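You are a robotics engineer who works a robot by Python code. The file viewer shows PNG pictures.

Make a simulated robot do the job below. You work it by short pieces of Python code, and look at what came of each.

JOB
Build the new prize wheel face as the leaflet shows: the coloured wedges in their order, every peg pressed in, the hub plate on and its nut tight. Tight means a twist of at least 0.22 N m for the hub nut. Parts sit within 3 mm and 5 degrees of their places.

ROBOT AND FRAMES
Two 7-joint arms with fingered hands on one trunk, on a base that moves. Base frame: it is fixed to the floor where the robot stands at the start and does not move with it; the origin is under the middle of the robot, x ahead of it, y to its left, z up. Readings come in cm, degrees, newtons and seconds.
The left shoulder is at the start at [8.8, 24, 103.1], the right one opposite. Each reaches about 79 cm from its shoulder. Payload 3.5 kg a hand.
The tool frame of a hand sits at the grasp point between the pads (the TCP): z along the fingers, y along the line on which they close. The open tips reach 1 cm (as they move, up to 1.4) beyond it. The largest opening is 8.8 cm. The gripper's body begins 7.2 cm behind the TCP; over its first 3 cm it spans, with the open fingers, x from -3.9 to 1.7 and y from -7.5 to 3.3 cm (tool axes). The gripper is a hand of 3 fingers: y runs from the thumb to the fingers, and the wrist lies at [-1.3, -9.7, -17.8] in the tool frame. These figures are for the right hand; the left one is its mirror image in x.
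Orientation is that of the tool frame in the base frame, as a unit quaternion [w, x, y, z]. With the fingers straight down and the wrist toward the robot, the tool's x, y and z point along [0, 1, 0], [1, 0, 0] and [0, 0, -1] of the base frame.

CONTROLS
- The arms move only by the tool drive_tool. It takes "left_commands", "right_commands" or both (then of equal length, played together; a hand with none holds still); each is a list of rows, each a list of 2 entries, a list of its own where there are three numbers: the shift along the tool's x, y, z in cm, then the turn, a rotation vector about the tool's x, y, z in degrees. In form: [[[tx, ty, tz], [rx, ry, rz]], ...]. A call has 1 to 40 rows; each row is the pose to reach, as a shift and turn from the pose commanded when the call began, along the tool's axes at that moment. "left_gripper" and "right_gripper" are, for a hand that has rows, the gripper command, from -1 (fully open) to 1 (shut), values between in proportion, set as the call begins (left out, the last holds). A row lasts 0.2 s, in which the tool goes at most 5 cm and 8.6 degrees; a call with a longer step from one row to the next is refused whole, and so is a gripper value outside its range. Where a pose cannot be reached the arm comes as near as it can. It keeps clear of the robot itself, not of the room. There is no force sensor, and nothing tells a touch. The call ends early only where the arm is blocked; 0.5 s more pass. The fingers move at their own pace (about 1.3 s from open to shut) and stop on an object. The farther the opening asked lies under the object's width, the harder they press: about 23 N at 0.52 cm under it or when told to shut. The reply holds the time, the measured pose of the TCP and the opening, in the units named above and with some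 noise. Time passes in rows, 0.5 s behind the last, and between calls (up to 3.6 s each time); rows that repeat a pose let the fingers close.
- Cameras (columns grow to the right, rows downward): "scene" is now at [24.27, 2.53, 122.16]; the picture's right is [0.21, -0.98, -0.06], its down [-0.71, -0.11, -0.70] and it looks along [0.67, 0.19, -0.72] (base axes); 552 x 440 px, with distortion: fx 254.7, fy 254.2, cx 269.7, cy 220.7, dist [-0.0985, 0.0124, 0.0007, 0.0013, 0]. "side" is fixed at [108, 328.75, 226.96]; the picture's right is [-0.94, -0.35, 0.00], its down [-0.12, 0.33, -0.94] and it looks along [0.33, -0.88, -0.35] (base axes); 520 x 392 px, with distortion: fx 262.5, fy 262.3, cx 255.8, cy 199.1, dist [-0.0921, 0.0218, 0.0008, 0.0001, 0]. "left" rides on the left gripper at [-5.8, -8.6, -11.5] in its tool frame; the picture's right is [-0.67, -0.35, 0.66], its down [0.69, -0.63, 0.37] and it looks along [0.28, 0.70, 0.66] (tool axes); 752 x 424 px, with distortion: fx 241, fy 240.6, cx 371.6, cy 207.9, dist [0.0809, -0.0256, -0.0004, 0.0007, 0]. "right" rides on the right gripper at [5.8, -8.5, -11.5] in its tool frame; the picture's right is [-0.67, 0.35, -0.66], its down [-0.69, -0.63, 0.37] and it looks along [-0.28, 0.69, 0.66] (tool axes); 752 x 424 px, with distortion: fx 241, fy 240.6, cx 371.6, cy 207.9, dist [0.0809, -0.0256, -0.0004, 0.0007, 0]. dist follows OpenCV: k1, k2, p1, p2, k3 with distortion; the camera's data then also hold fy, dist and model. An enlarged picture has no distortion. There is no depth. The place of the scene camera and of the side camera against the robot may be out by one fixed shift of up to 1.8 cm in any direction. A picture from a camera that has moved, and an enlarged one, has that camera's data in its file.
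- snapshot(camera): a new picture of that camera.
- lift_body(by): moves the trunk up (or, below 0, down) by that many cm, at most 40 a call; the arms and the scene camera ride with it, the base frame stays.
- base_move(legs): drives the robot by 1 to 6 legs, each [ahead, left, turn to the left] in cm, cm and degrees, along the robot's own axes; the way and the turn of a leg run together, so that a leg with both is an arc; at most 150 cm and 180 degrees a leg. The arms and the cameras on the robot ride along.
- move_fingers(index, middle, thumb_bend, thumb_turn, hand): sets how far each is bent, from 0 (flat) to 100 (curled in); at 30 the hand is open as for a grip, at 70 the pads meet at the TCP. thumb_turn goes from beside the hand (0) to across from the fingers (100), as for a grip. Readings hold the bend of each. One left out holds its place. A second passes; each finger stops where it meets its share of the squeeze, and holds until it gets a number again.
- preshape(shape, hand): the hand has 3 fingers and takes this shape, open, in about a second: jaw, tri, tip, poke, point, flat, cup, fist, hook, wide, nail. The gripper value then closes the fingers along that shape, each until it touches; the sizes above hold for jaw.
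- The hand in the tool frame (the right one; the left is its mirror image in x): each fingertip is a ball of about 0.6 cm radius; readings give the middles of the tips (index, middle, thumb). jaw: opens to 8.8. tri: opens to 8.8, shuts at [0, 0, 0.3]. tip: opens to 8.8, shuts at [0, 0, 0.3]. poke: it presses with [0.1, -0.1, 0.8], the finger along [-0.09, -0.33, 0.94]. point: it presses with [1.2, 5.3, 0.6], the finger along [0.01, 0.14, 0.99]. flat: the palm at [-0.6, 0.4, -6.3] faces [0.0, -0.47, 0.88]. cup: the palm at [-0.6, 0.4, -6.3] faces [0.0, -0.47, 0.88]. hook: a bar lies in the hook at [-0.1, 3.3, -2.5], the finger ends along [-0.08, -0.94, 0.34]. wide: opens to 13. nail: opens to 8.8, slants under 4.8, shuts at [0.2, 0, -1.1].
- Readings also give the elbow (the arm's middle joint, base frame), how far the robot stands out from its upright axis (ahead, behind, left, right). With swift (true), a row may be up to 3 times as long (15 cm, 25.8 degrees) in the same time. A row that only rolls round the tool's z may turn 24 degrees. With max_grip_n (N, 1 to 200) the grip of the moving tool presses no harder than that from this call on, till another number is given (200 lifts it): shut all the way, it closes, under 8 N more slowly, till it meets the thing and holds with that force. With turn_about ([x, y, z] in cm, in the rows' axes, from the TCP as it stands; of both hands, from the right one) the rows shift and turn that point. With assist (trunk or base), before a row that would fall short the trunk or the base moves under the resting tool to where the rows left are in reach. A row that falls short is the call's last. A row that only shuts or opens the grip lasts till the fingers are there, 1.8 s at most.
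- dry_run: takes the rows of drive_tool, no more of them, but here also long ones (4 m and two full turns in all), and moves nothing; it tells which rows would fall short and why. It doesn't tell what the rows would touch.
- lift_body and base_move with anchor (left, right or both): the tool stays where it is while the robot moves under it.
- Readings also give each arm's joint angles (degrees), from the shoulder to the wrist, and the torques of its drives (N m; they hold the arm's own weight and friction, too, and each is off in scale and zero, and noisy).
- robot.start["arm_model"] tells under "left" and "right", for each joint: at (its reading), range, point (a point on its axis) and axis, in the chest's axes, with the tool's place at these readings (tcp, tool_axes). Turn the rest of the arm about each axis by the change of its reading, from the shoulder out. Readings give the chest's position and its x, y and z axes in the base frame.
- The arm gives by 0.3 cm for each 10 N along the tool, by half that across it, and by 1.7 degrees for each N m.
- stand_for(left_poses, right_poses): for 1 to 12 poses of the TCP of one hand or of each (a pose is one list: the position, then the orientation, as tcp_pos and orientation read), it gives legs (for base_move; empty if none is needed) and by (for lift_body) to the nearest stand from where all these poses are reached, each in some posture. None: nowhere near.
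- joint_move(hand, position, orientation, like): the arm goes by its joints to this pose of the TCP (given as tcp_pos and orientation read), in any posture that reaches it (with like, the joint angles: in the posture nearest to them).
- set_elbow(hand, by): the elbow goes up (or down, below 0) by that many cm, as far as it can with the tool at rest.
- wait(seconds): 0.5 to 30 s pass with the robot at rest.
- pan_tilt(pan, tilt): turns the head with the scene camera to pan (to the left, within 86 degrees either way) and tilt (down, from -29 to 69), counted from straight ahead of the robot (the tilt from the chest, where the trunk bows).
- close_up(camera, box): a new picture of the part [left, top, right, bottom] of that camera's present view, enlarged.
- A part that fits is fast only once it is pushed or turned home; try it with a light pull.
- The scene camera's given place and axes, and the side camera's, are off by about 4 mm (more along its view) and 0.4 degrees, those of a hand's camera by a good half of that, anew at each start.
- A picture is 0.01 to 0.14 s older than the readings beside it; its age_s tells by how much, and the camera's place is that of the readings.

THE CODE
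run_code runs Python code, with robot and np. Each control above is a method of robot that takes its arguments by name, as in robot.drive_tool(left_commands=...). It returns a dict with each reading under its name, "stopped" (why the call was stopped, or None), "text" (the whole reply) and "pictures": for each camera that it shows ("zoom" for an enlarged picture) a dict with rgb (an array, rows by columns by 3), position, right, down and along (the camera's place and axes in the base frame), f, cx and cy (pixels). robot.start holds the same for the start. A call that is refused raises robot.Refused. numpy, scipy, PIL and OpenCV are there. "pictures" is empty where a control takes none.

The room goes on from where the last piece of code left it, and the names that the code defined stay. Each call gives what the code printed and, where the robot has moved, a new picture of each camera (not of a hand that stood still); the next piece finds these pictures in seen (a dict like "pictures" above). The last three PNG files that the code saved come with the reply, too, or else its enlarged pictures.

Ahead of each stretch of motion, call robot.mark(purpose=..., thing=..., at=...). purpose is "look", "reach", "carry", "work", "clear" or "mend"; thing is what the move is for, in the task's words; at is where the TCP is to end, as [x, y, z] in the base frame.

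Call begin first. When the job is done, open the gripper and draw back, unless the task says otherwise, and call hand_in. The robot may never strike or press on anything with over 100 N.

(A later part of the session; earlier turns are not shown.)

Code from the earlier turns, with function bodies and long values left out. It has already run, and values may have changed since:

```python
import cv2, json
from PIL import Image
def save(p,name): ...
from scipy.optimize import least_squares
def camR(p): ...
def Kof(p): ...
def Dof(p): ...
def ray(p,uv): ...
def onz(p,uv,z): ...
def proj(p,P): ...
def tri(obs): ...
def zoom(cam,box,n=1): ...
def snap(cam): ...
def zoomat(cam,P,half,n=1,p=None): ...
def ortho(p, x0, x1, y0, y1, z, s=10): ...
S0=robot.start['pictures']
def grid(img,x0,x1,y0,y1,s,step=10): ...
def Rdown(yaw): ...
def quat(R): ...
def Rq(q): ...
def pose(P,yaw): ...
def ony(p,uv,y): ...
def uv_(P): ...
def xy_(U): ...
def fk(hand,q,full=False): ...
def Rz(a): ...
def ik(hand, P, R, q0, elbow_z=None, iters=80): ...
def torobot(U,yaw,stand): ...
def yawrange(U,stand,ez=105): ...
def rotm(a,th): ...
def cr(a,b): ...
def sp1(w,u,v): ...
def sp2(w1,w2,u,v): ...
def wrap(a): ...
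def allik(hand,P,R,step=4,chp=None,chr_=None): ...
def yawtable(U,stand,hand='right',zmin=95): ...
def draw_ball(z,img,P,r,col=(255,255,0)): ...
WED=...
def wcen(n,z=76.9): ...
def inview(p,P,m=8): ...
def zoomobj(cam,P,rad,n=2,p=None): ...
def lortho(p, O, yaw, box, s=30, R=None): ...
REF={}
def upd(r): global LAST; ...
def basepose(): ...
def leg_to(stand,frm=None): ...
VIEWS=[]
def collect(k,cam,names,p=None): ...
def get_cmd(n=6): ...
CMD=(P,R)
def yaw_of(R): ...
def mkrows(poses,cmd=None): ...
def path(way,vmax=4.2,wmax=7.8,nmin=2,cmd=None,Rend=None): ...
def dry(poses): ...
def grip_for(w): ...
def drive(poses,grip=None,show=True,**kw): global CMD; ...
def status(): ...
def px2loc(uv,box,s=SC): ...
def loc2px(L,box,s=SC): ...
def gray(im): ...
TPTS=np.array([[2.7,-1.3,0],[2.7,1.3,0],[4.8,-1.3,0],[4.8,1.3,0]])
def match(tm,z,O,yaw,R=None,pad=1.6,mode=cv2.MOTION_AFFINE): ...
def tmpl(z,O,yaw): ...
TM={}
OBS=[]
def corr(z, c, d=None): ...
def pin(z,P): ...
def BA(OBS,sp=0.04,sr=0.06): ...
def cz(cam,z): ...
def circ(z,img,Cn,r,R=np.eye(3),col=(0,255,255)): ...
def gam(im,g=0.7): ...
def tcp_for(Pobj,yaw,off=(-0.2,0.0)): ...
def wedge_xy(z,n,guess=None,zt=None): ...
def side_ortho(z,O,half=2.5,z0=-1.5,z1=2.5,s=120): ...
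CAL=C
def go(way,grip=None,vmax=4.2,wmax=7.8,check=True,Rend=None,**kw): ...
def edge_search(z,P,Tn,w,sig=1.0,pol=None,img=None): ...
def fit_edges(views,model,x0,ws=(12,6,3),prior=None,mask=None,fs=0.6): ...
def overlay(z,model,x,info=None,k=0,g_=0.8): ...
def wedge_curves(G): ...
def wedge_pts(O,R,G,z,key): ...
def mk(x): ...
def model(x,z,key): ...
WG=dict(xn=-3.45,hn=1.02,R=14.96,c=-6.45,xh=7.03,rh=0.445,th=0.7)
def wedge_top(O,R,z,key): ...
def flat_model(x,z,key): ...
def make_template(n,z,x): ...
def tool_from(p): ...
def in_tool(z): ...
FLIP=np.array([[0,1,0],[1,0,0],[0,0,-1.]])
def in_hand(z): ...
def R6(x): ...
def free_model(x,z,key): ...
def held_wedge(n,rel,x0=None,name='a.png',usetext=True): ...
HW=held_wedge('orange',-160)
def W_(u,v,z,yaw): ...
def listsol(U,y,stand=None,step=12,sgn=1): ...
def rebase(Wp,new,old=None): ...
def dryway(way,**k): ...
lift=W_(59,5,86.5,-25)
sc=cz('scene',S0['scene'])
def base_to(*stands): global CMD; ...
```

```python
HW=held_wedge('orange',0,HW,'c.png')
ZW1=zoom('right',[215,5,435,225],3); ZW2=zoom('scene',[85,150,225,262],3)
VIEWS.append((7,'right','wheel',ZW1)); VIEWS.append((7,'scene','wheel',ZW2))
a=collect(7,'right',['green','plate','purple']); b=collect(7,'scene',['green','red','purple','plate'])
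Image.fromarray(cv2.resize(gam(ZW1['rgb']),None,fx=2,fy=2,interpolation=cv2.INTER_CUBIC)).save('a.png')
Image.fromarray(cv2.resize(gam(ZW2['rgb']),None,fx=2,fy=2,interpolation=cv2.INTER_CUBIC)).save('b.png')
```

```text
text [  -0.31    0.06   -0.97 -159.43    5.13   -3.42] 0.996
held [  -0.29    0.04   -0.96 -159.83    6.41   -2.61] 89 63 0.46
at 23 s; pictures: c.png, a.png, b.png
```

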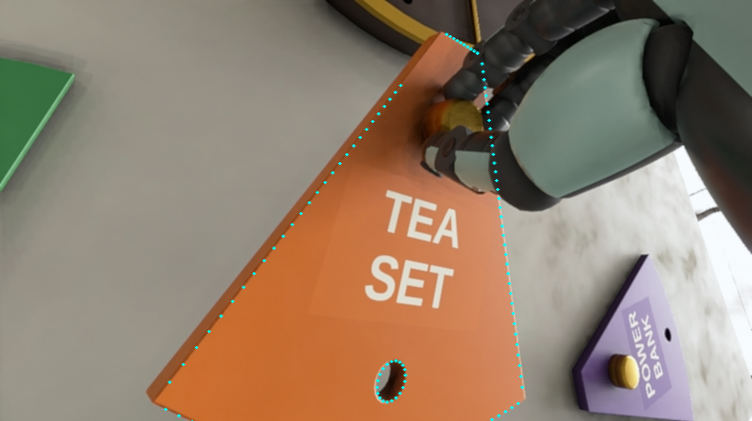

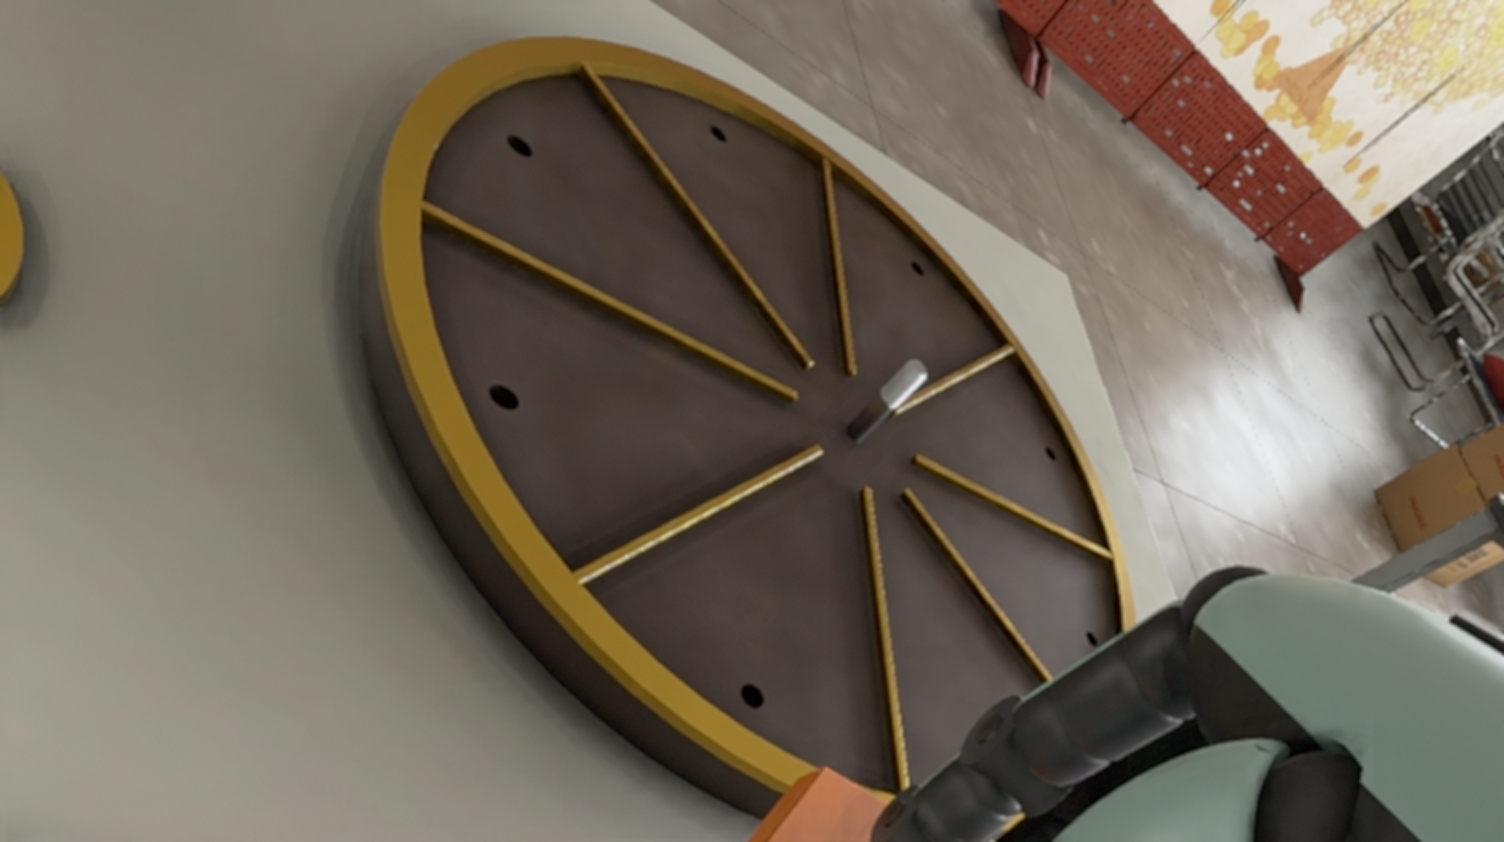

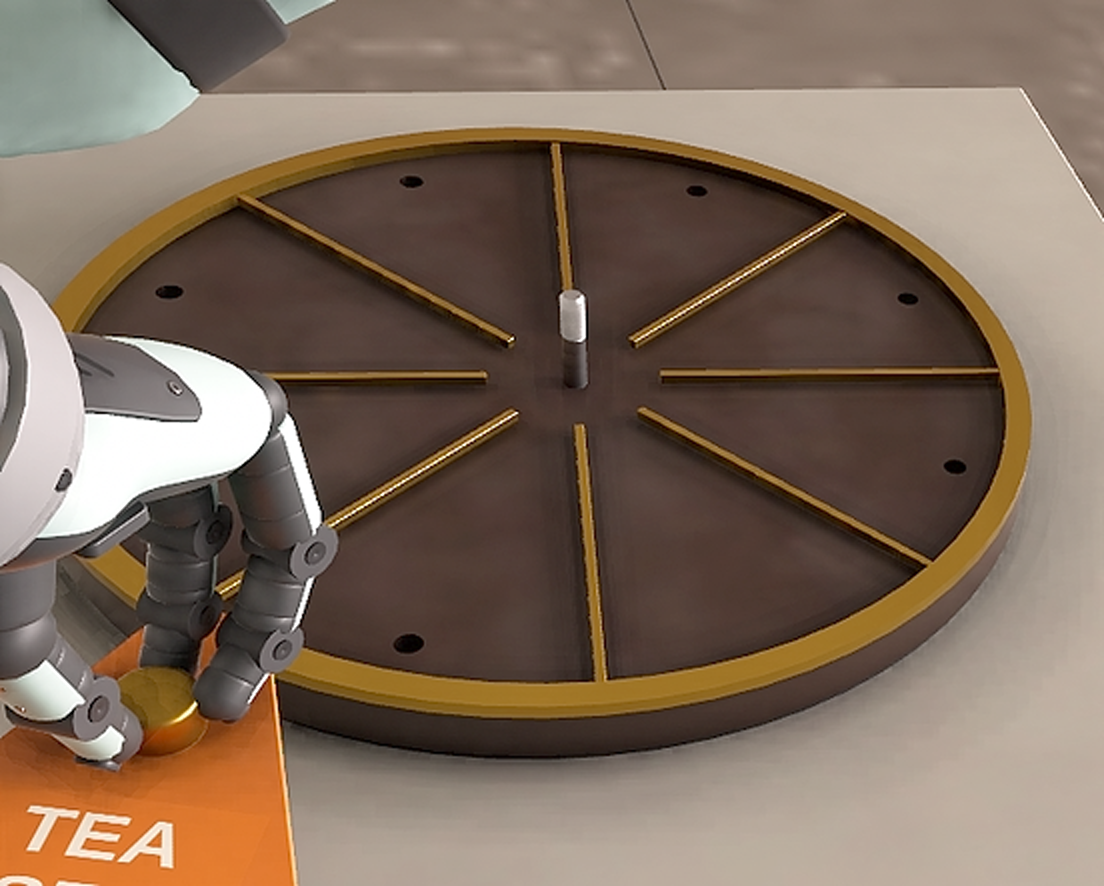

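```python
z1=cz('right',ZW1); z2=cz('scene',ZW2)
f2=lambda uv:(np.array(uv,float)+0.5)/2-0.5
pairs=[((519,146),(169,291)),((718,133),(411,181)),((917,268),(696,190)),((1050,453),(907,298)),((1092,638),(954,466)),((752,696),(407,643)),((917,366),(572,295)),((856,434),(576,381))]
for a,b in pairs:
    X,e=tri([(z1,f2(a)),(z2,f2(b))]); print(X,uv_(X),e)
z=zoom('scene',[150,205,215,257],4); Image.fromarray(cv2.resize(gam(z['rgb'],0.6),None,fx=2,fy=2,interpolation=cv2.INTER_CUBIC)).save('a.png')
z=zoom('side',[330,210,380,245],4); Image.fromarray(cv2.resize(z['rgb'],None,fx=2,fy=2,interpolation=cv2.INTER_CUBIC)).save('b.png')
```

```text
[99.91  6.9  78.92] [ 97.15 -24.31  78.92] [array([ 0.1, -0.8]), array([0.2, 0.6])]
[108.22   1.06  78.9 ] [103.25 -32.44  78.9 ] [array([ 0. , -0.3]), array([0.1, 0.2])]
[109.98  -8.91  78.87] [101.84 -42.46  78.87] [array([ 0.1, -0.2]), array([0.1, 0.2])]
[104.21 -17.19  78.81] [ 93.8  -48.55  78.81] [array([ 0., -0.]), array([0., 0.])]
[ 94.18 -18.9   78.82] [ 83.73 -47.08  78.82] [array([-0.,  0.]), array([ 0., -0.])]
[84.13 -3.02 78.88] [ 79.08 -28.87  78.88] [array([ 0.1, -0.1]), array([-0.1,  0.2])]
[97.24 -5.99 82.46] [ 90.63 -35.74  82.46] [array([ 0.1, -0.2]), array([0. , 0.2])]
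[97.   -6.04 78.93] [ 90.39 -35.72  78.93] [array([ 0.1, -0.2]), array([0. , 0.2])]
at 23 s; pictures: a.png, b.png
```

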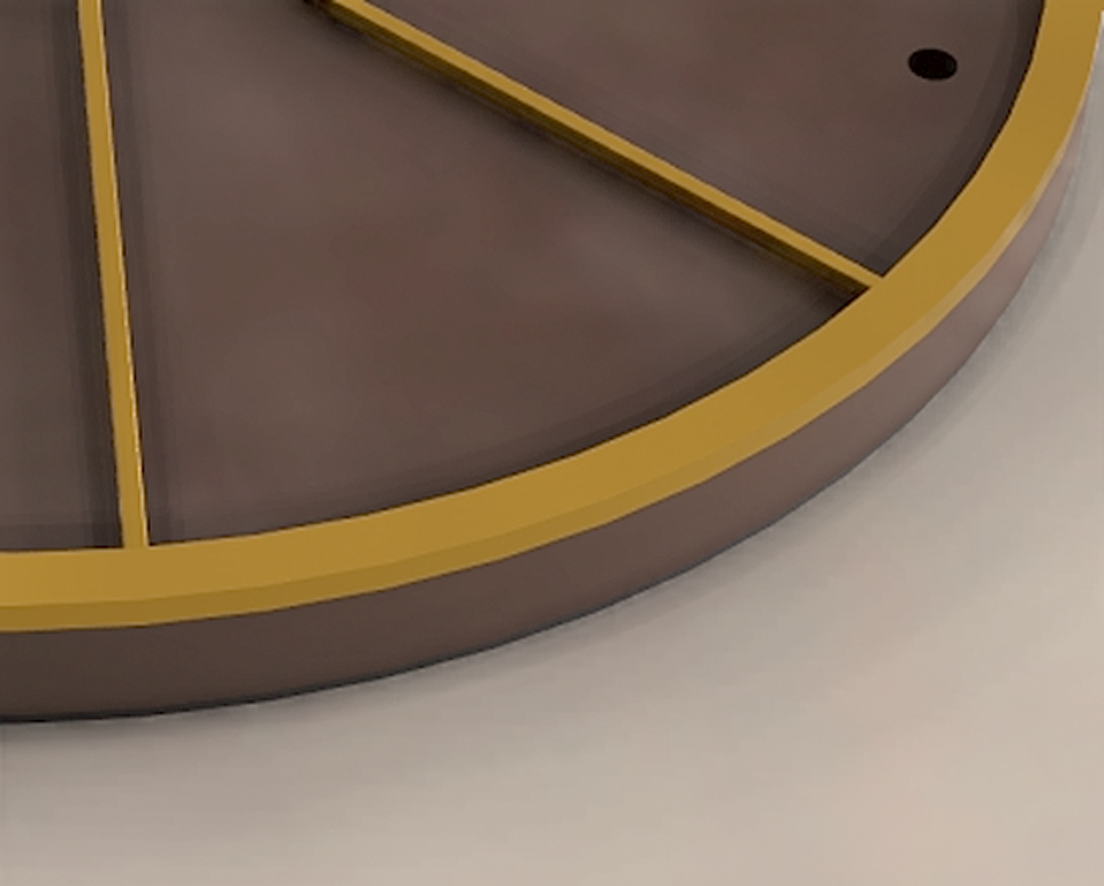

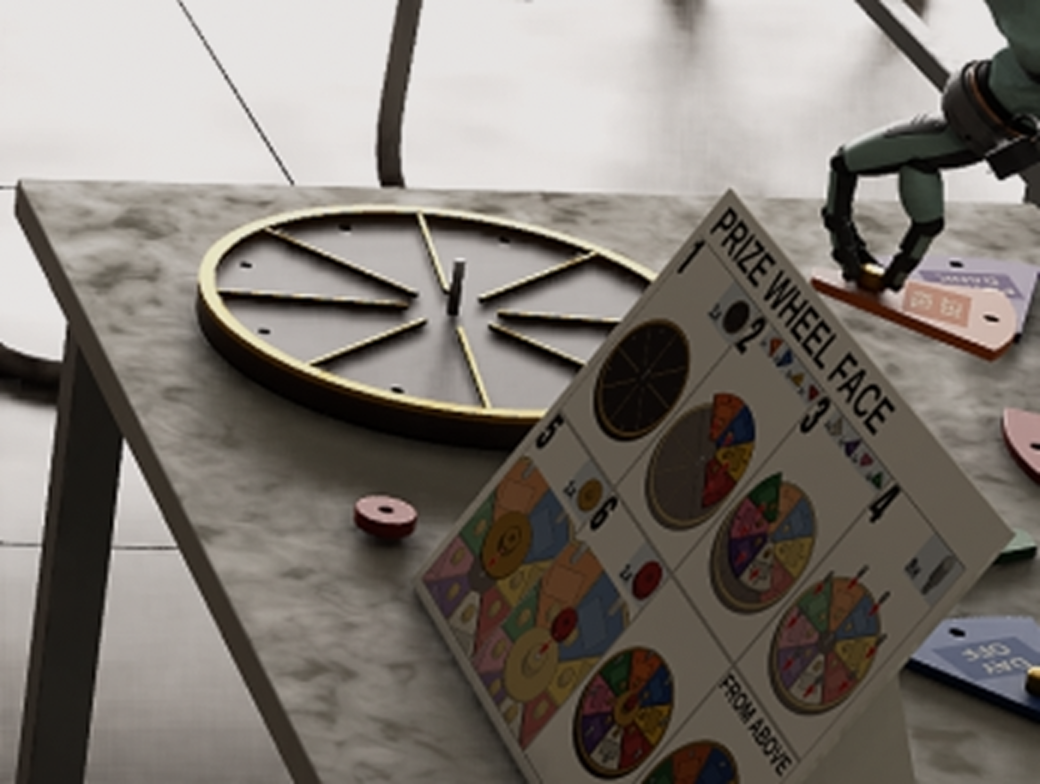

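```python
def hole_model(x,z,key,ks=None,zf=None,rh=0.4,rr=None):
    a=np.linspace(0,2*np.pi,16,endpoint=False); P=[];Tn=[]
    for k in (HK if ks is None else ks):
        c=np.array([x[0],x[1],x[3]])+Rz(x[2]+45*k)@[x[4],0,0]
        P.append(c+x[5]*np.c_[np.cos(a),np.sin(a),0*a]); Tn.append(np.c_[-np.sin(a),np.cos(a),0*a])
    return np.vstack(P),np.vstack(Tn),None
HK=[0,1,2,3,5,6,7]
x,info=fit_edges([z1,z2],hole_model,[97.05,-6.0,32.4,78.87,13.25,0.38],ws=(5,3,2)); np.set_printoptions(precision=3); print(x,info['n'],info['inl'],info['rms'])
x1,info=fit_edges([z1],hole_model,x,ws=(3,2),prior=lambda y:[(y[3]-x[3])*1000]); print(x1,info['n'],info['inl'],info['rms'])
np.set_printoptions(precision=2)
WH=x1.copy()
O=np.array([WH[0],WH[1],WH[3]]); bx=(-17,17,-17,17)
Image.fromarray(np.hstack([grid(gam(lortho(z,O,WH[2],bx,24),0.6),*bx,24,5) for z in (z1,z2)])).save('a.png')
zz=cz('scene',zoom('scene',[135,205,227,278],6)); bx=(-16.5,-10,-3.5,3.5)
im=lortho(zz,O,WH[2],bx,80).astype(float); im=np.clip((im-np.median(im,(0,1)))*5+128,0,255).astype(np.uint8); Image.fromarray(im).save('b.png')
zz=cz('right',zoom('right',[300,70,425,141],4)); 
Image.fromarray(side_ortho(zz,O,3,-1,5,110)).save('c.png')
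```

```text
[97.083 -5.993 32.193 78.83  13.246  0.359] 209 206 0.3521457942885999
[97.056 -5.994 32.149 78.83  13.221  0.353] 107 106 0.2649670127299566
at 23 s; pictures: a.png, b.png, c.png
```

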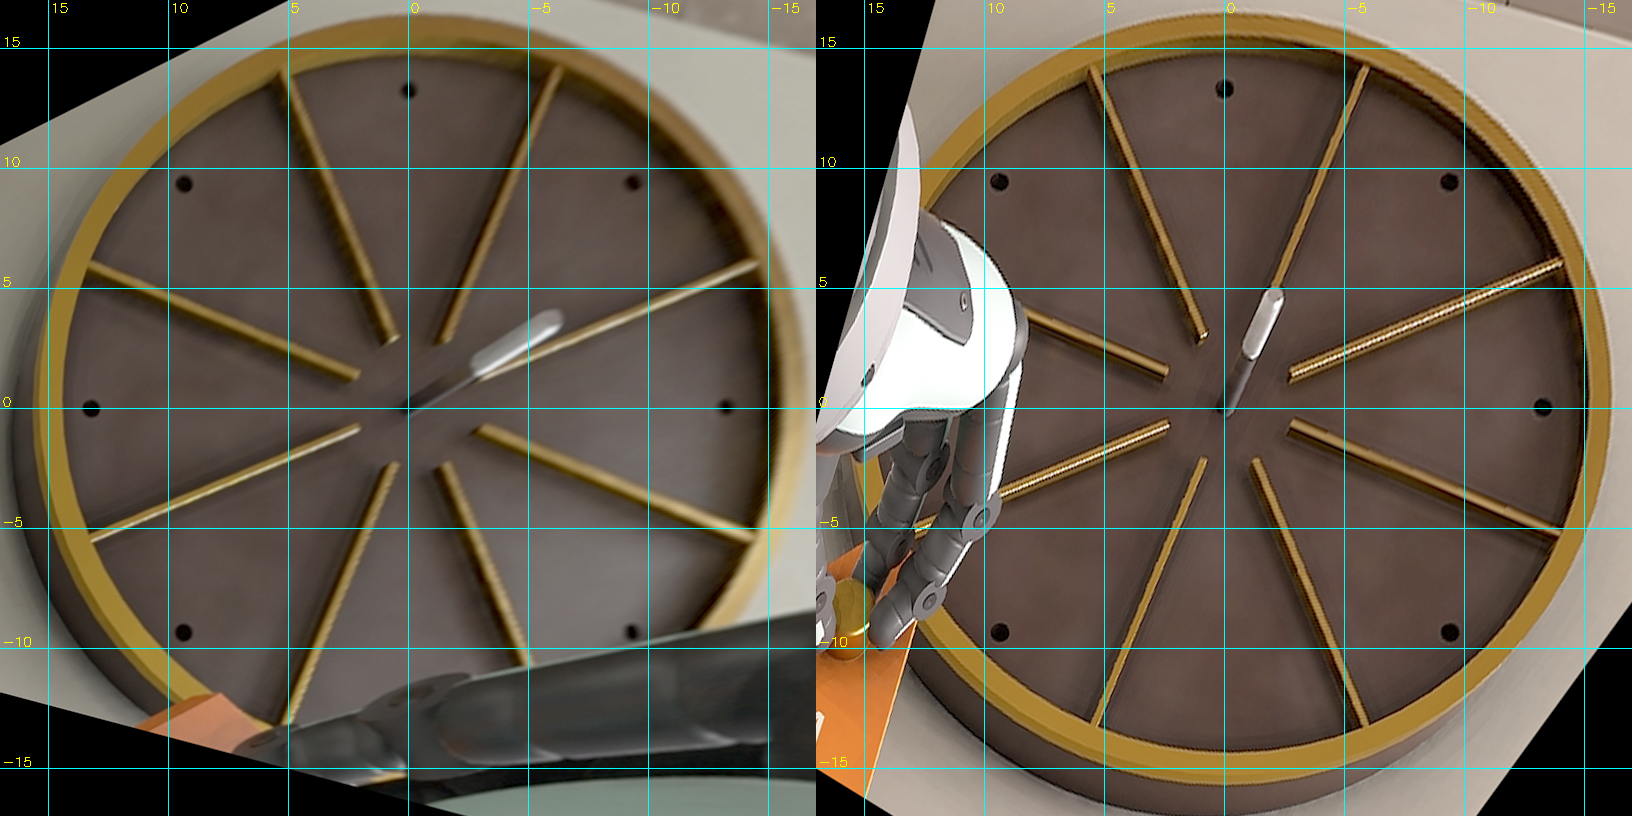

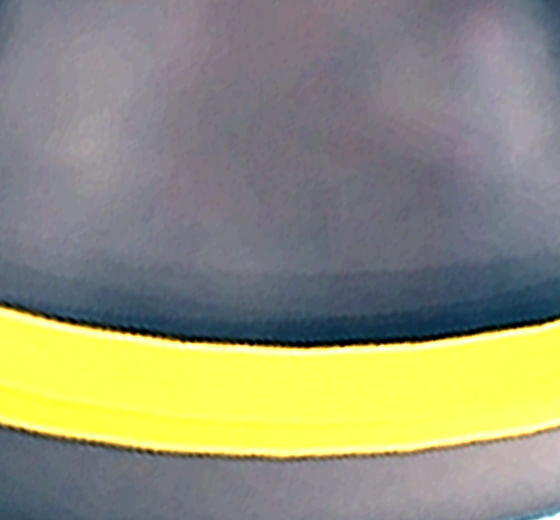

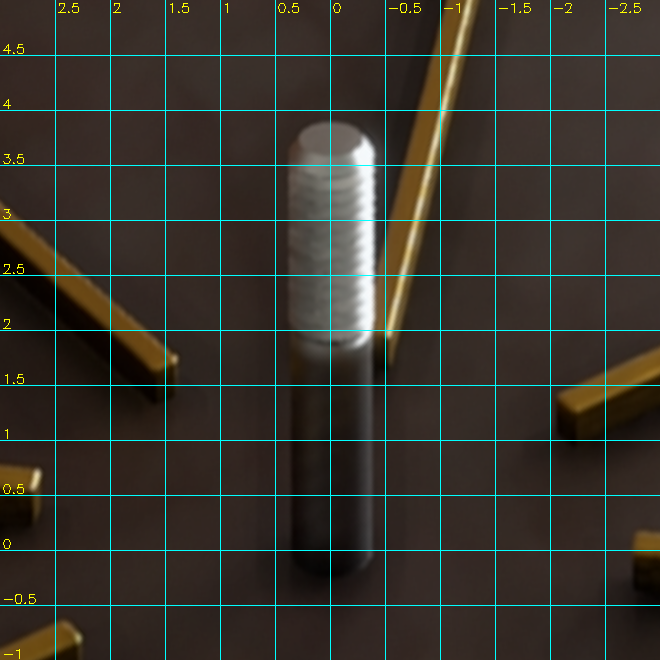

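```python
zs0=zoom('side',[342,212,392,260])
src=np.float32([[243,43],[356,180],[209,355],[118,203]]); M=cv2.getPerspectiveTransform(src,np.float32([[0,0],[1400,0],[1400,1000],[0,1000]]))
def Hz(z): return Kof(zs0)@np.linalg.inv(Kof(z))
acc=0;n=0
for box in [(345,215,388,247),(344,214,387,246),(346,216,389,248),(348,219,378,241),(347,218,377,240),(349,220,379,242),(350,220,372,237),(340,210,400,255)]:
    z=zoom('side',box,4); S=np.array([[2,0,0],[0,2,-400],[0,0,1.]])
    acc=acc+cv2.warpPerspective(z['rgb'].astype(np.float32),S@M@Hz(z),(1400,680),flags=cv2.INTER_CUBIC,borderMode=cv2.BORDER_REPLICATE); n+=1
o=acc/n
a=np.clip((o[:,:700]-5)*5,0,255); b=np.clip((o[:,700:]-25)*3.5,0,255)
Image.fromarray(np.hstack([a,b]).astype(np.uint8)).save('a.png')
```

```text
at 23 s; pictures: a.png
```

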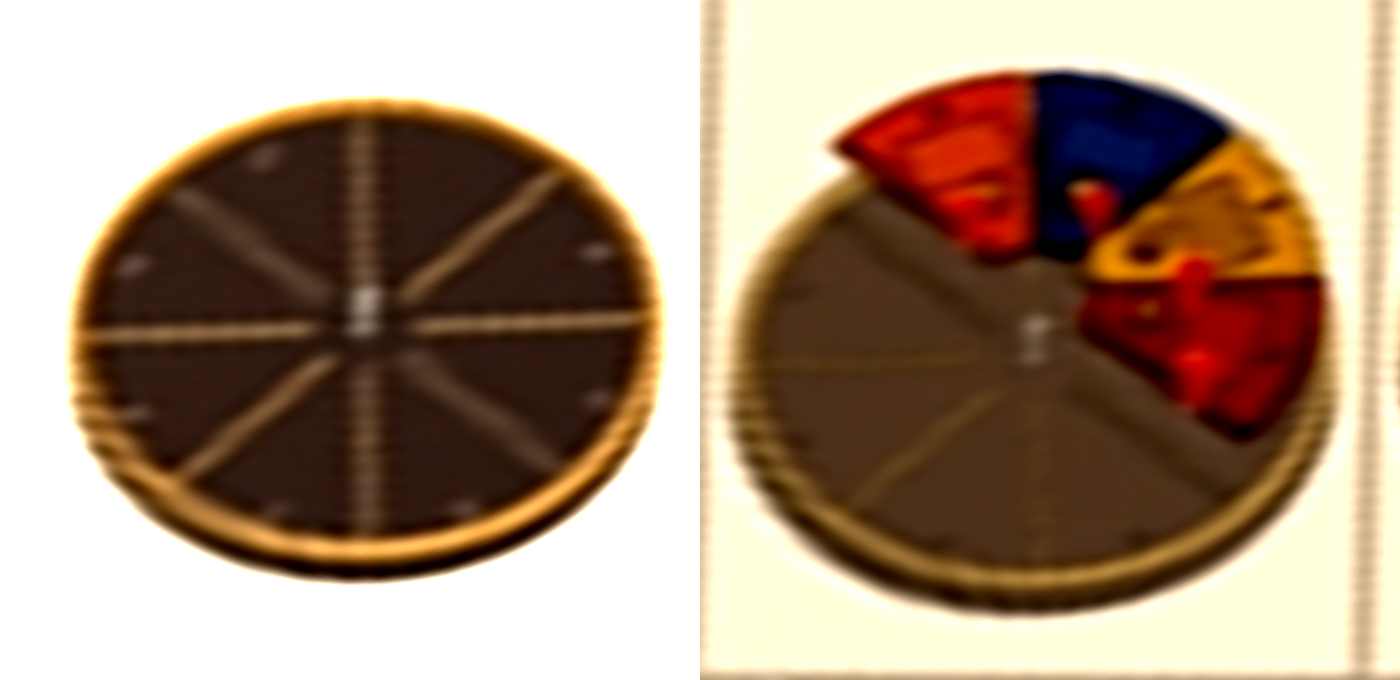

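```python
zz=cz('scene',zoom('scene',[110,165,202,238],6))
ims=[]
for zr,ang in [(0.3,WH[2]+157.5)]:
    bx=(1.5,16.5,-1.2,1.2); ims.append(grid(gam(lortho(zz,O+[0,0,zr],ang,bx,60),0.7),*bx,60,1))
zh=cz('right',zoom('right',[225,40,405,190],4))
for ang in (67.5,112.5):
    ims.append(grid(gam(lortho(zh,O+[0,0,0.3],WH[2]+ang,bx,60),0.7),*bx,60,1))
Image.fromarray(np.hstack(ims)).save('a.png')
def rim_model(x,z,key):
    a=np.radians(np.arange(0,360,3.)); N=np.c_[np.cos(a),np.sin(a),0*a]; Tn=np.c_[-np.sin(a),np.cos(a),0*a]; c=np.array([WH[0],WH[1],0])
    v=z['position']-c; v=v/np.linalg.norm(v[:2]); near=(N@v)>0.35; far=(N@v)<-0.1
    P=[c+N[near]*x[0]+[0,0,WH[3]+x[2]],c+N[far]*x[0]+[0,0,WH[3]],c+N[far]*x[1]+[0,0,WH[3]+x[2]]]
    return np.vstack(P),np.vstack([Tn[near],Tn[far],Tn[far]]),None
x,info=fit_edges([z1,z2],rim_model,[14.8,15.8,0.4],ws=(5,3,2)); print(np.round(x,3).tolist(),info['n'],info['inl'],info['rms'])
Image.fromarray(overlay(z1,rim_model,x)).save('b.png')
```

```text
[14.714, 15.741, 0.466] 260 219 0.5764383834997894
at 23 s; pictures: a.png, b.png
```

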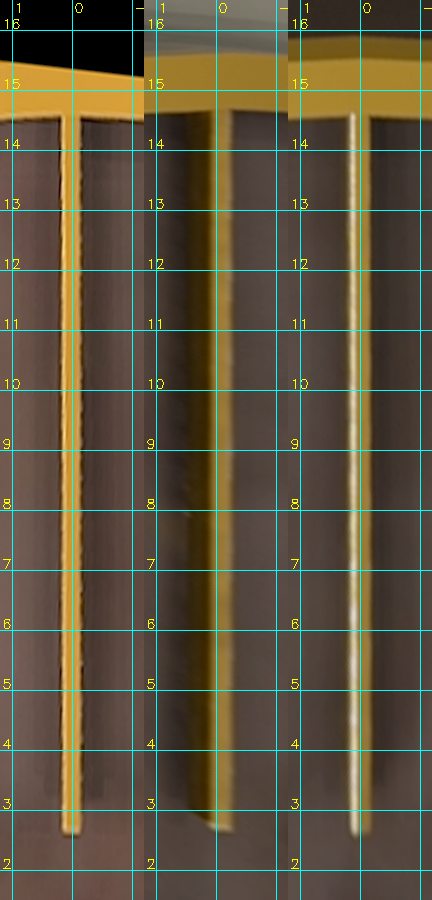

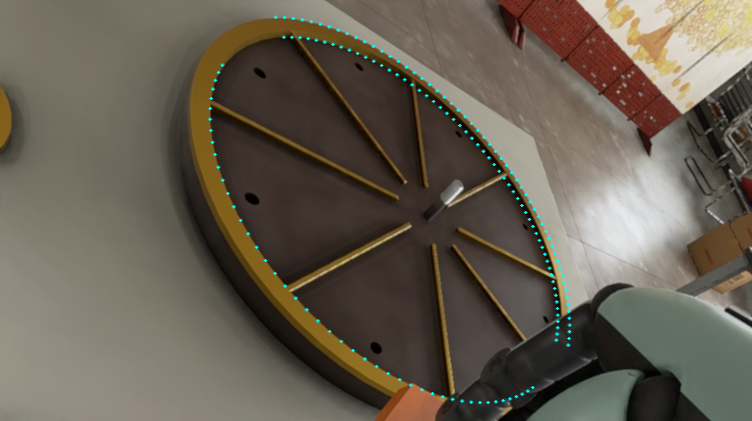

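```python
SLOT={'purple':0,'white':1,'red':2,'yellow':3,'blue':4,'orange':5,'green':6,'pink':7}
def place_pose(n,HW,dz=0,dr=0,dt=0,da=0,level=1.0):
    a=WH[2]+45*SLOT[n]+da; Ow=np.array([WH[0],WH[1],WH[3]+WG['th']+dz])+Rz(a-da)@[WH[4]-WG['xh']+dr,dt,0]
    h=np.array(HW,float); h[4:]*=level
    RL=Rz(a)@R6(h).T
    return Ow-RL@HW[:3],RL@FLIP
def unwrap_to(y,ref): return ref+wrap(y-ref)
HW=np.array([-0.30,0.05,-0.965,-159.6,5.7,-3.1])
P,R=place_pose('orange',HW,dz=4); print(P,uv_(P),yaw_of(R))
way=[W_(78,-33,87.5,-5),(*P,yaw_of(R))]
ps=path(way,vmax=3.6,wmax=6,Rend=R); print(len(ps),dry(ps))
P2,R2=place_pose('orange',HW,dz=0)
ps2=path(way,vmax=6,wmax=10,Rend=R)+[(P2,R2)]+[(P2,Rz(a)@R2) for a in (1,2,3,4,5,6,7,8)]; print(len(ps2)-8,dry(ps2))
```

```text
[ 95.83 -11.71  84.48] [ 87.52 -40.75  84.48] 56.59441175815996
15 right hand would fall short: row 15 (row 15: joint 7 at its end (1 is at the shoulder); short by 0.6 cm and 2.0 degrees; another posture of the arm reaches the last pose; with assist the robot looks for a place from which the rows are in reach)
11 right hand would fall short: row 10, 17, 18, 19 (row 10: joint 7 at its end (1 is at the shoulder); short by 0.6 cm and 2.0 degrees; another posture of the arm reaches the last pose; with assist the robot looks for a place from which the rows are in reach)
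at 23 s; pictures: scene, side
```

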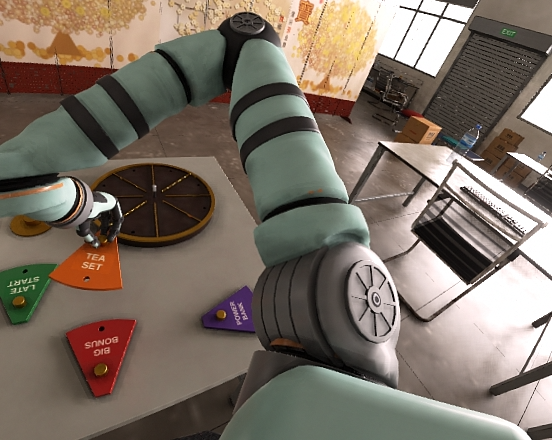

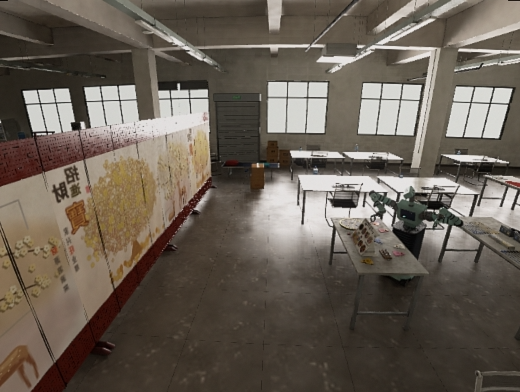

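```python
P,R=place_pose('orange',HW,dz=3.5,da=-5)
r=go([W_(78,-33,87,-5),(*P,yaw_of(R))],vmax=3.6,wmax=6,Rend=R)
HW=held_wedge('orange',0,HW,'c.png')
ZW3=zoom('right',[170,0,570,226],3); VIEWS.append((8,'right','wheel',ZW3))
z3=cz('right',ZW3); Image.fromarray(overlay(z3,hole_model,WH)).save('a.png')
```

```text
TEXT: ["right joints allow a turn about the tool's z of: [340.0, 0.0]"]
meas-cmd [-0.06  0.04  0.03] [ 0.09 -0.01  0.15]
t 27.4 tcp [ 95.8  -11.69  84.01] uv [ 87.5  -40.72] yaw(base) 51.7 w 0.6 base [ 16.42 -30.97  40.1 ] elbow [ 60. -64. 111.] chest z 103.96 
 q [126.1, 117.4, -128.1, 106.1, -113.3, 46.5, -168.3] tq [5.46, -2.12, 7.62, -1.05, 0.01, -0.41, 0.14] 
 tips [[0.44, 0.66, 0.33], [-1.01, 0.49, 0.27], [-0.03, -1.56, 0.29]] [69.0, 70.0, 62.0, 100.0]
text [  -0.36   -0.05   -1.   -160.09    6.04   -3.77] 0.996
held [  -0.36   -0.06   -0.99 -160.08    6.65   -3.97] 99 84 0.53
at 27 s; pictures: scene, right, side, c.png, a.png
```

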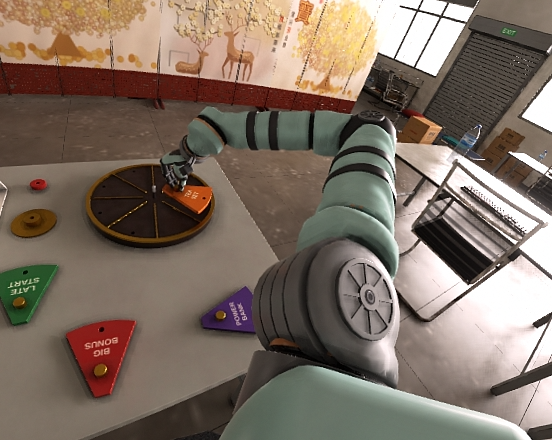

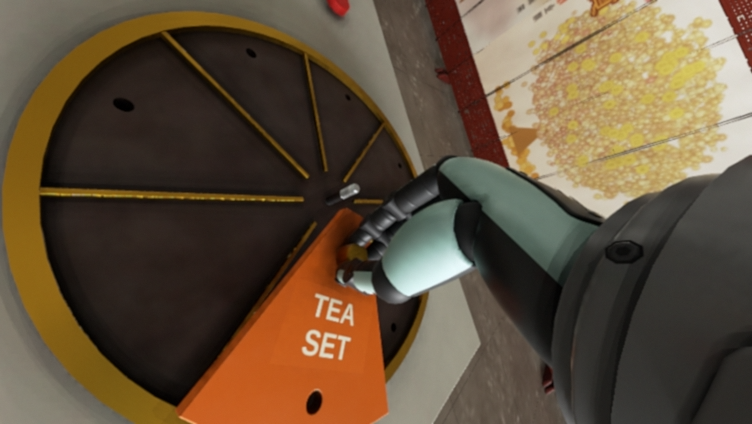

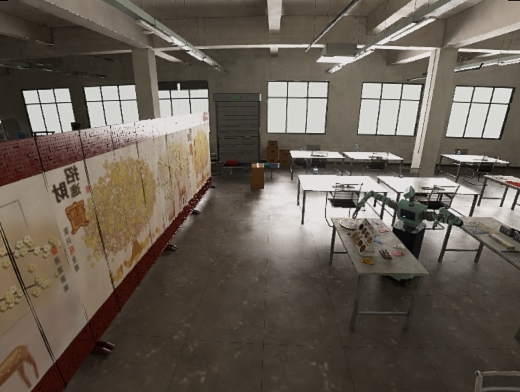

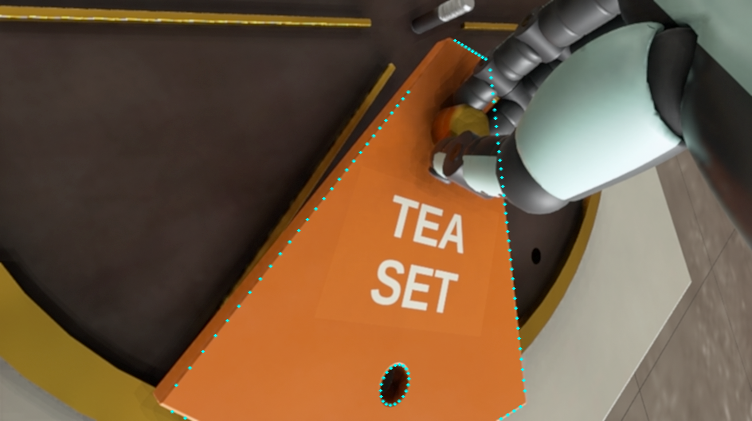

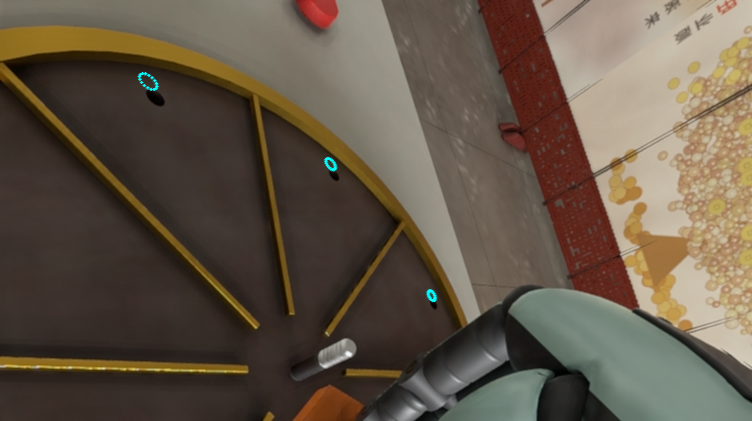

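```python
def blob(z,uv,w):
    g=z['rgb'].astype(np.float32).mean(2); u,v=int(round(uv[0])),int(round(uv[1])); H,W=g.shape
    if not(w<u<W-w and w<v<H-w): return None
    s=cv2.GaussianBlur(g,(0,0),1.0)[v-w:v+w+1,u-w:u+w+1]; bg=np.median(np.r_[s[0],s[-1],s[:,0],s[:,-1]]); lo=s.min()
    m=(s<(bg+lo)/2).astype(np.uint8); n,lab=cv2.connectedComponents(m); k=lab.flat[s.argmin()]; yy,xx=np.nonzero(lab==k)
    return np.array([xx.mean()+u-w,yy.mean()+v-w])
p8=snap('right'); H8={3:(123,105),2:(251,53),1:(348,98),0:(400,165),6:(393,327)}
def hole_obs(cam,p,H,half=45):
    out=[]
    for k,(u,v) in H.items():
        W=p['rgb'].shape[1]; Hh=p['rgb'].shape[0]; hw=W/12; hh=Hh/12; uu=np.clip(u,hw,W-hw); vv=np.clip(v,hh,Hh-hh)
        z=zoom(cam,[uu-hw,vv-hh,uu+hw,vv+hh],3); P=np.array(p['position'])+20*ray(p,(u,v))[0]
        out.append((k,z,proj(z,P)))
    return out
HO8=hole_obs('right',p8,H8)
H7={2:(519,146),1:(718,133),0:(917,268),7:(1050,453),6:(1092,638),4:(752,696),3:(503,397)}
tiles=[]
for k,z,uv in HO8:
    u,v=np.round(uv).astype(int); im=cv2.copyMakeBorder(gam(z['rgb'],0.5),100,100,100,100,0); tiles.append(im[v:v+200,u:u+200])
Image.fromarray(np.hstack(tiles)).save('a.png')
# which pocket is which in the earlier view
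for k,uv in H7.items():
    P=onz(z1,f2(uv),78.83)-[97.056,-5.994,0]; print(k,round((np.degrees(np.arctan2(P[1],P[0]))-32.15)/45%8,2),end='; ')
print()
for k,z,uv in HO8:
    P=onz(cz('right',z),uv,78.6)-[97.056,-5.994,0]; print(k,round((np.degrees(np.arctan2(P[1],P[0]))-32.15)/45%8,2),np.hypot(P[0],P[1]).round(2),end='; ')
```

```text
2 1.0; 1 8.0; 0 7.0; 7 6.01; 6 5.01; 4 3.0; 3 2.0; 
3 3.03 12.76; 2 1.99 12.69; 1 0.94 12.89; 0 7.95 13.52; 6 6.01 13.74;
at 27 s; pictures: a.png
```

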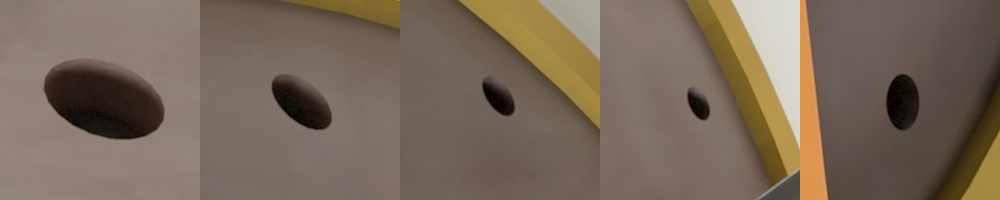

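```python
H7={(k-1)%8:uv for k,uv in H7.items()}
obs=[(k,z1,blob(z1,f2(uv),12)) for k,uv in H7.items()]
cen={3:(104,99),2:(102,102),1:(98,96),0:(98,103),6:(102,101)}
obs+=[(k,cz('right',z),np.round(uv)+np.array(cen[k])-100) for k,z,uv in HO8]
def hp(x,k): return np.array([x[0],x[1],x[3]])+Rz(x[2]+45*k)@[x[4],0,0]
def f(x): return np.concatenate([(pin(z,hp(x,k))[0]-uv)/z['f']*1450 for k,z,uv in obs])
s=least_squares(f,WH[:5]); np.set_printoptions(precision=3); print(s.x); print(f(s.x).reshape(-1,2).round(1).tolist())
print(np.sqrt(np.diag(np.linalg.inv(s.jac.T@s.jac)))*2)
x=s.x
Xa,e=tri([(z1,f2((917,366))),(z3,(349,346))]); print('stud top',Xa,e)
np.set_printoptions(precision=2)
```

```text
[97.719 -6.343 32.377 78.466 13.495]
[[3.1, -1.6], [1.5, -1.4], [-15.4, 14.3], [-13.2, 2.4], [-26.5, 19.0], [8.1, -2.0], [6.3, -1.4], [-1.7, 0.2], [1.5, -4.6], [4.6, -3.7], [6.5, -2.2], [12.7, 3.7]]
[0.018 0.012 0.053 0.019 0.017]
stud top [97.689 -6.248 82.114] [array([-0.2,  0.9]), array([ 1.3, -0.6])]
at 27 s; pictures: none, as the robot has not moved
```

```python
obs=[(k,z1,f2(uv)) for k,uv in H7.items()]+[(k,cz('right',z),np.round(uv)+np.array(cen[k])-100) for k,z,uv in HO8]
s=least_squares(f,WH[:5]); np.set_printoptions(precision=3); print(s.x); print(f(s.x).reshape(-1,2).round(1).tolist())
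def hole_center(z,c,r=0.365,ws=(6,3,2)):
    a=np.linspace(0,2*np.pi,24,endpoint=False)
    m=lambda x,z,key:(np.array([x[0],x[1],c[2]])+x[2]*np.c_[np.cos(a),np.sin(a),0*a],np.c_[-np.sin(a),np.cos(a),0*a],None)
    x,info=fit_edges([z],m,[c[0],c[1],r],ws=ws,prior=lambda y:[(y[2]-r)*30]); return pin(z,[x[0],x[1],c[2]])[0],x[2],info['inl']
HOBS=[]
for (k,z,uv),vk,raw in zip(obs,[7]*7+[8]*5,[ZW1]*7+[h[1] for h in HO8]):
    c=onz(z,uv,s.x[3]); u,r_,n=hole_center(z,c,ws=(3,2) if vk==7 else (5,3)); print(vk,k,(u-uv).round(1),round(r_,3),n); HOBS.append((vk,'right',k,raw,u))
# start view
z0=REF['right','wheel']; zc=cz('right',z0)
for k in (0,1,2,3,7,6):
    u,r_,n=hole_center(zc,hp(s.x,k),ws=(4,3,2)); print(0,k,(u-pin(zc,hp(s.x,k))[0]).round(1),round(r_,3),n)
    if n>=20: HOBS.append((0,'right',k,z0,u))
for k,cam,n,z in VIEWS:
    if k==7 and cam=='right' and n in ('green',):
        uv,cc=match(TM[n],z,np.array([*WED[n][:2],76.9]),WED[n][2]); print(k,n,cc)
        if cc>0.88: OBS.append((k,cam,n,z,uv))
def BA2(OBS,HOBS,wh0,sp=0.04,sr=0.05,verbose=False):
    OBS=[o for o in OBS if o[1]!='scene']
    cams=['right','left']; views=sorted({(k,c) for k,c,*_ in OBS+HOBS}); names=sorted({o[2] for o in OBS})
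    def unpack(x):
        i=12; C={c:x[6*j:6*j+6] for j,c in enumerate(cams)}; D={v:x[i+6*j:i+6*j+6] for j,v in enumerate(views)}; i+=6*len(views)
        Wd={n:x[i+4*j:i+4*j+4] for j,n in enumerate(names)}; return C,D,Wd,x[-6],x[-5:]
    def f(x,ret=False):
        C,D,Wd,zt,wh=unpack(x); r=[]
        for k,cam,n,z,uv in OBS:
            w=Wd[n]; P=((TPTS-TPTS.mean(0))*w[3]+TPTS.mean(0))@Rz(w[2]).T+[w[0],w[1],zt]
            r.append(((pin(corr(z,C[cam],D[k,cam]),P)-uv)/z['f']*1450/0.7).ravel())
        for k,cam,j,z,uv in HOBS:
            e=((pin(corr(z,C[cam],D[k,cam]),hp(wh,j))-uv)/0.4).ravel(); r.append(e)
            if ret: print((k,j),(e*0.4).round(1),end=' ')
        for c in cams: r.append(C[c]/0.22)
        for v in views: r.append(D[v]/np.r_[[sp]*3,[sr]*3])
        return np.concatenate(r)
    x0=np.r_[np.zeros(12+6*len(views)),np.concatenate([[*WED0[n],1] for n in names]),76.9,wh0[:5]]
    s=least_squares(f,x0,loss='soft_l1'); f(s.x,verbose); cov=np.linalg.inv(s.jac.T@s.jac)
    return unpack(s.x),unpack(np.sqrt(np.diag(cov))),s.cost
WED0=dict(WED); WED0['orange']=(52.9,21.5,-169.5)
(C,D,Wd,zt,wh),(sC,sD,sW,sz,swh),cost=BA2(OBS,HOBS,s.x,verbose=True)
print('\n',cost,zt,sz,wh,swh)
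for c in C: print(c,C[c],sC[c])
for v in D: print(v,D[v])
np.set_printoptions(precision=2)
```

```text
[97.7   -6.287 32.197 78.334 13.483]
[[-0.2, 1.3], [-1.8, 2.7], [-1.7, 2.0], [-1.4, 1.9], [-2.3, 0.7], [-0.3, -1.4], [1.1, 0.7], [0.1, -0.5], [-0.0, -1.0], [1.0, -0.7], [1.6, -0.5], [3.7, 1.0]]
7 1 [ 0.1 -0.2] 0.361 25
7 0 [-0.1  0.3] 0.34 25
7 7 [-0.1  0.1] 0.353 25
7 6 [-0.   0.3] 0.329 15
7 5 [-0.1  0.6] 0.353 25
7 3 [-0.  -0.2] 0.367 25
7 2 [0.4 0.1] 0.371 25
8 3 [-3.3  0.1] 0.375 11
8 2 [0.1 0.2] 0.394 17
8 1 [ 0.1 -0.2] 0.396 23
8 0 [0.1 0.1] 0.392 22
8 6 [0.5 0.6] 0.399 24
0 0 [-2.4  0.7] 0.332 25
0 1 [-2.5  0.6] 0.339 25
0 2 [-2.6  0.7] 0.345 25
0 3 [-2.6  0.8] 0.351 25
0 7 [-2.3  0.8] 0.34 25
0 6 [-2.3  0.6] 0.349 25
(7, 1) [-0.  0.] (7, 0) [-0.1  0. ] (7, 7) [0.  0.1] (7, 6) [0.1 0.2] (7, 5) [-0.2 -0.3] (7, 3) [ 0. -0.] (7, 2) [-0.1  0. ] (8, 3) [1.2 0. ] (8, 2) [-1.6 -0.6] (8, 1) [-0.4 -0. ] (8, 0) [0. 0.] (8, 6) [0.  0.6] (0, 0) [ 0.1 -0. ] (0, 1) [ 0.1 -0. ] (0, 2) [-0.  -0.1] (0, 3) [-0.1  0. ] (0, 7) [ 0.1 -0. ] (0, 6) [0.  0.2] 
 23.357653049376086 77.1091547316291 0.18720663629488624 [97.667 -6.246 32.208 78.39  13.495] [0.057 0.051 0.067 0.188 0.025]
right [ 0.249  0.018 -0.004  0.024 -0.01   0.132] [0.121 0.072 0.122 0.043 0.045 0.048]
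left [ 0.087  0.089 -0.002 -0.099  0.137  0.117] [0.134 0.091 0.129 0.074 0.096 0.074]
(0, 'left') [-0.003  0.    -0.003  0.002  0.009 -0.003]
(0, 'right') [-0.014 -0.046  0.011 -0.015 -0.09  -0.005]
(1, 'right') [ 0.012  0.003 -0.017 -0.015  0.035  0.012]
(2, 'right') [-0.121  0.027 -0.022 -0.009  0.012 -0.013]
(3, 'right') [ 0.065  0.079  0.014  0.017 -0.028  0.015]
(4, 'right') [ 0.001 -0.02   0.006 -0.008 -0.002 -0.012]
(5, 'right') [ 0.013 -0.057  0.047 -0.018 -0.018 -0.033]
(7, 'right') [-0.005  0.013 -0.05   0.017  0.054  0.006]
(8, 'right') [ 0.     0.008  0.009 -0.012  0.011  0.022]
at 27 s; pictures: none, as the robot has not moved
```

```python
CAL['right']=C['right']; CAL['left']=C['left']; ZT=float(zt); WH=np.r_[wh,0.37]
WM=dict(w=0.15,h=0.4,ri=15.02,hr=0.4,r0=2.65)
def wheel_pts(x,z,key,G,holes=True):
    c=np.array([x[0],x[1],x[3]]); P=[];Tn=[]; cam=np.array(z['position'])-c
    if key is None: key=[np.sign((Rz(x[2]+22.5+45*k).T@cam)[1]) for k in range(8)]
    for k in range(8):
        R=Rz(x[2]+22.5+45*k); s=np.linspace(3.0,14.5,24); sg=-key[k]
        P.append(c+np.c_[s,0*s+sg*G['w'],0*s+G['h']]@R.T); Tn.append(np.tile(R[:,0],(24,1)))
    a=np.radians(np.array([x[2]+45*k+d for k in range(8) for d in np.linspace(-20,20,12)])); N=np.c_[np.cos(a),np.sin(a),0*a]
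    if len(key)==8: key=key+[(N@cam)>G['ri']-1.0]
    near=key[8]
    P.append(c+N*G['ri']+np.outer(near,[0,0,G['hr']])); Tn.append(np.c_[-N[:,1],N[:,0],0*a])
    if holes:
        b=np.linspace(0,2*np.pi,12,endpoint=False)
        for k in (0,1,2,3,5,6,7):
            P.append(c+Rz(x[2]+45*k)@[13.495,0,0]+0.38*np.c_[np.cos(b),np.sin(b),0*b]); Tn.append(np.c_[-np.sin(b),np.cos(b),0*b])
    return np.vstack(P),np.vstack(Tn),key
def tiles(cam,boxes,n=2): return [zoom(cam,b,n) for b in boxes]
T8=tiles('right',[(0,90,220,214),(190,130,410,254),(0,214,260,360),(130,0,350,124),(290,40,450,130),(60,300,280,424),(330,280,500,376)])
V8=[corr(z,CAL['right'],D[8,'right']) for z in T8]; V7=corr(ZW1,CAL['right'],D[7,'right'])
gk=['w','h','ri','hr']
m=lambda y,z,key: wheel_pts(np.r_[y[:4]],z,key,{**WM,**dict(zip(gk,y[4:]))})
y,info=fit_edges(V8+[V7],m,[*WH[:4],*[WM[k] for k in gk]],ws=(6,4,3)); print(y.round(3).tolist(),info['n'],info['inl'],info['rms'])
Image.fromarray(np.vstack([np.hstack([overlay(V8[i],m,y)[:421] for i in r_]) for r_ in ([0,1],[2,3])])).save('a.png')
```

```text
[97.674, -6.234, 32.199, 78.387, 0.148, 0.381, 15.032, 0.518] 533 384 0.4695290237276942
at 27 s; pictures: a.png
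```

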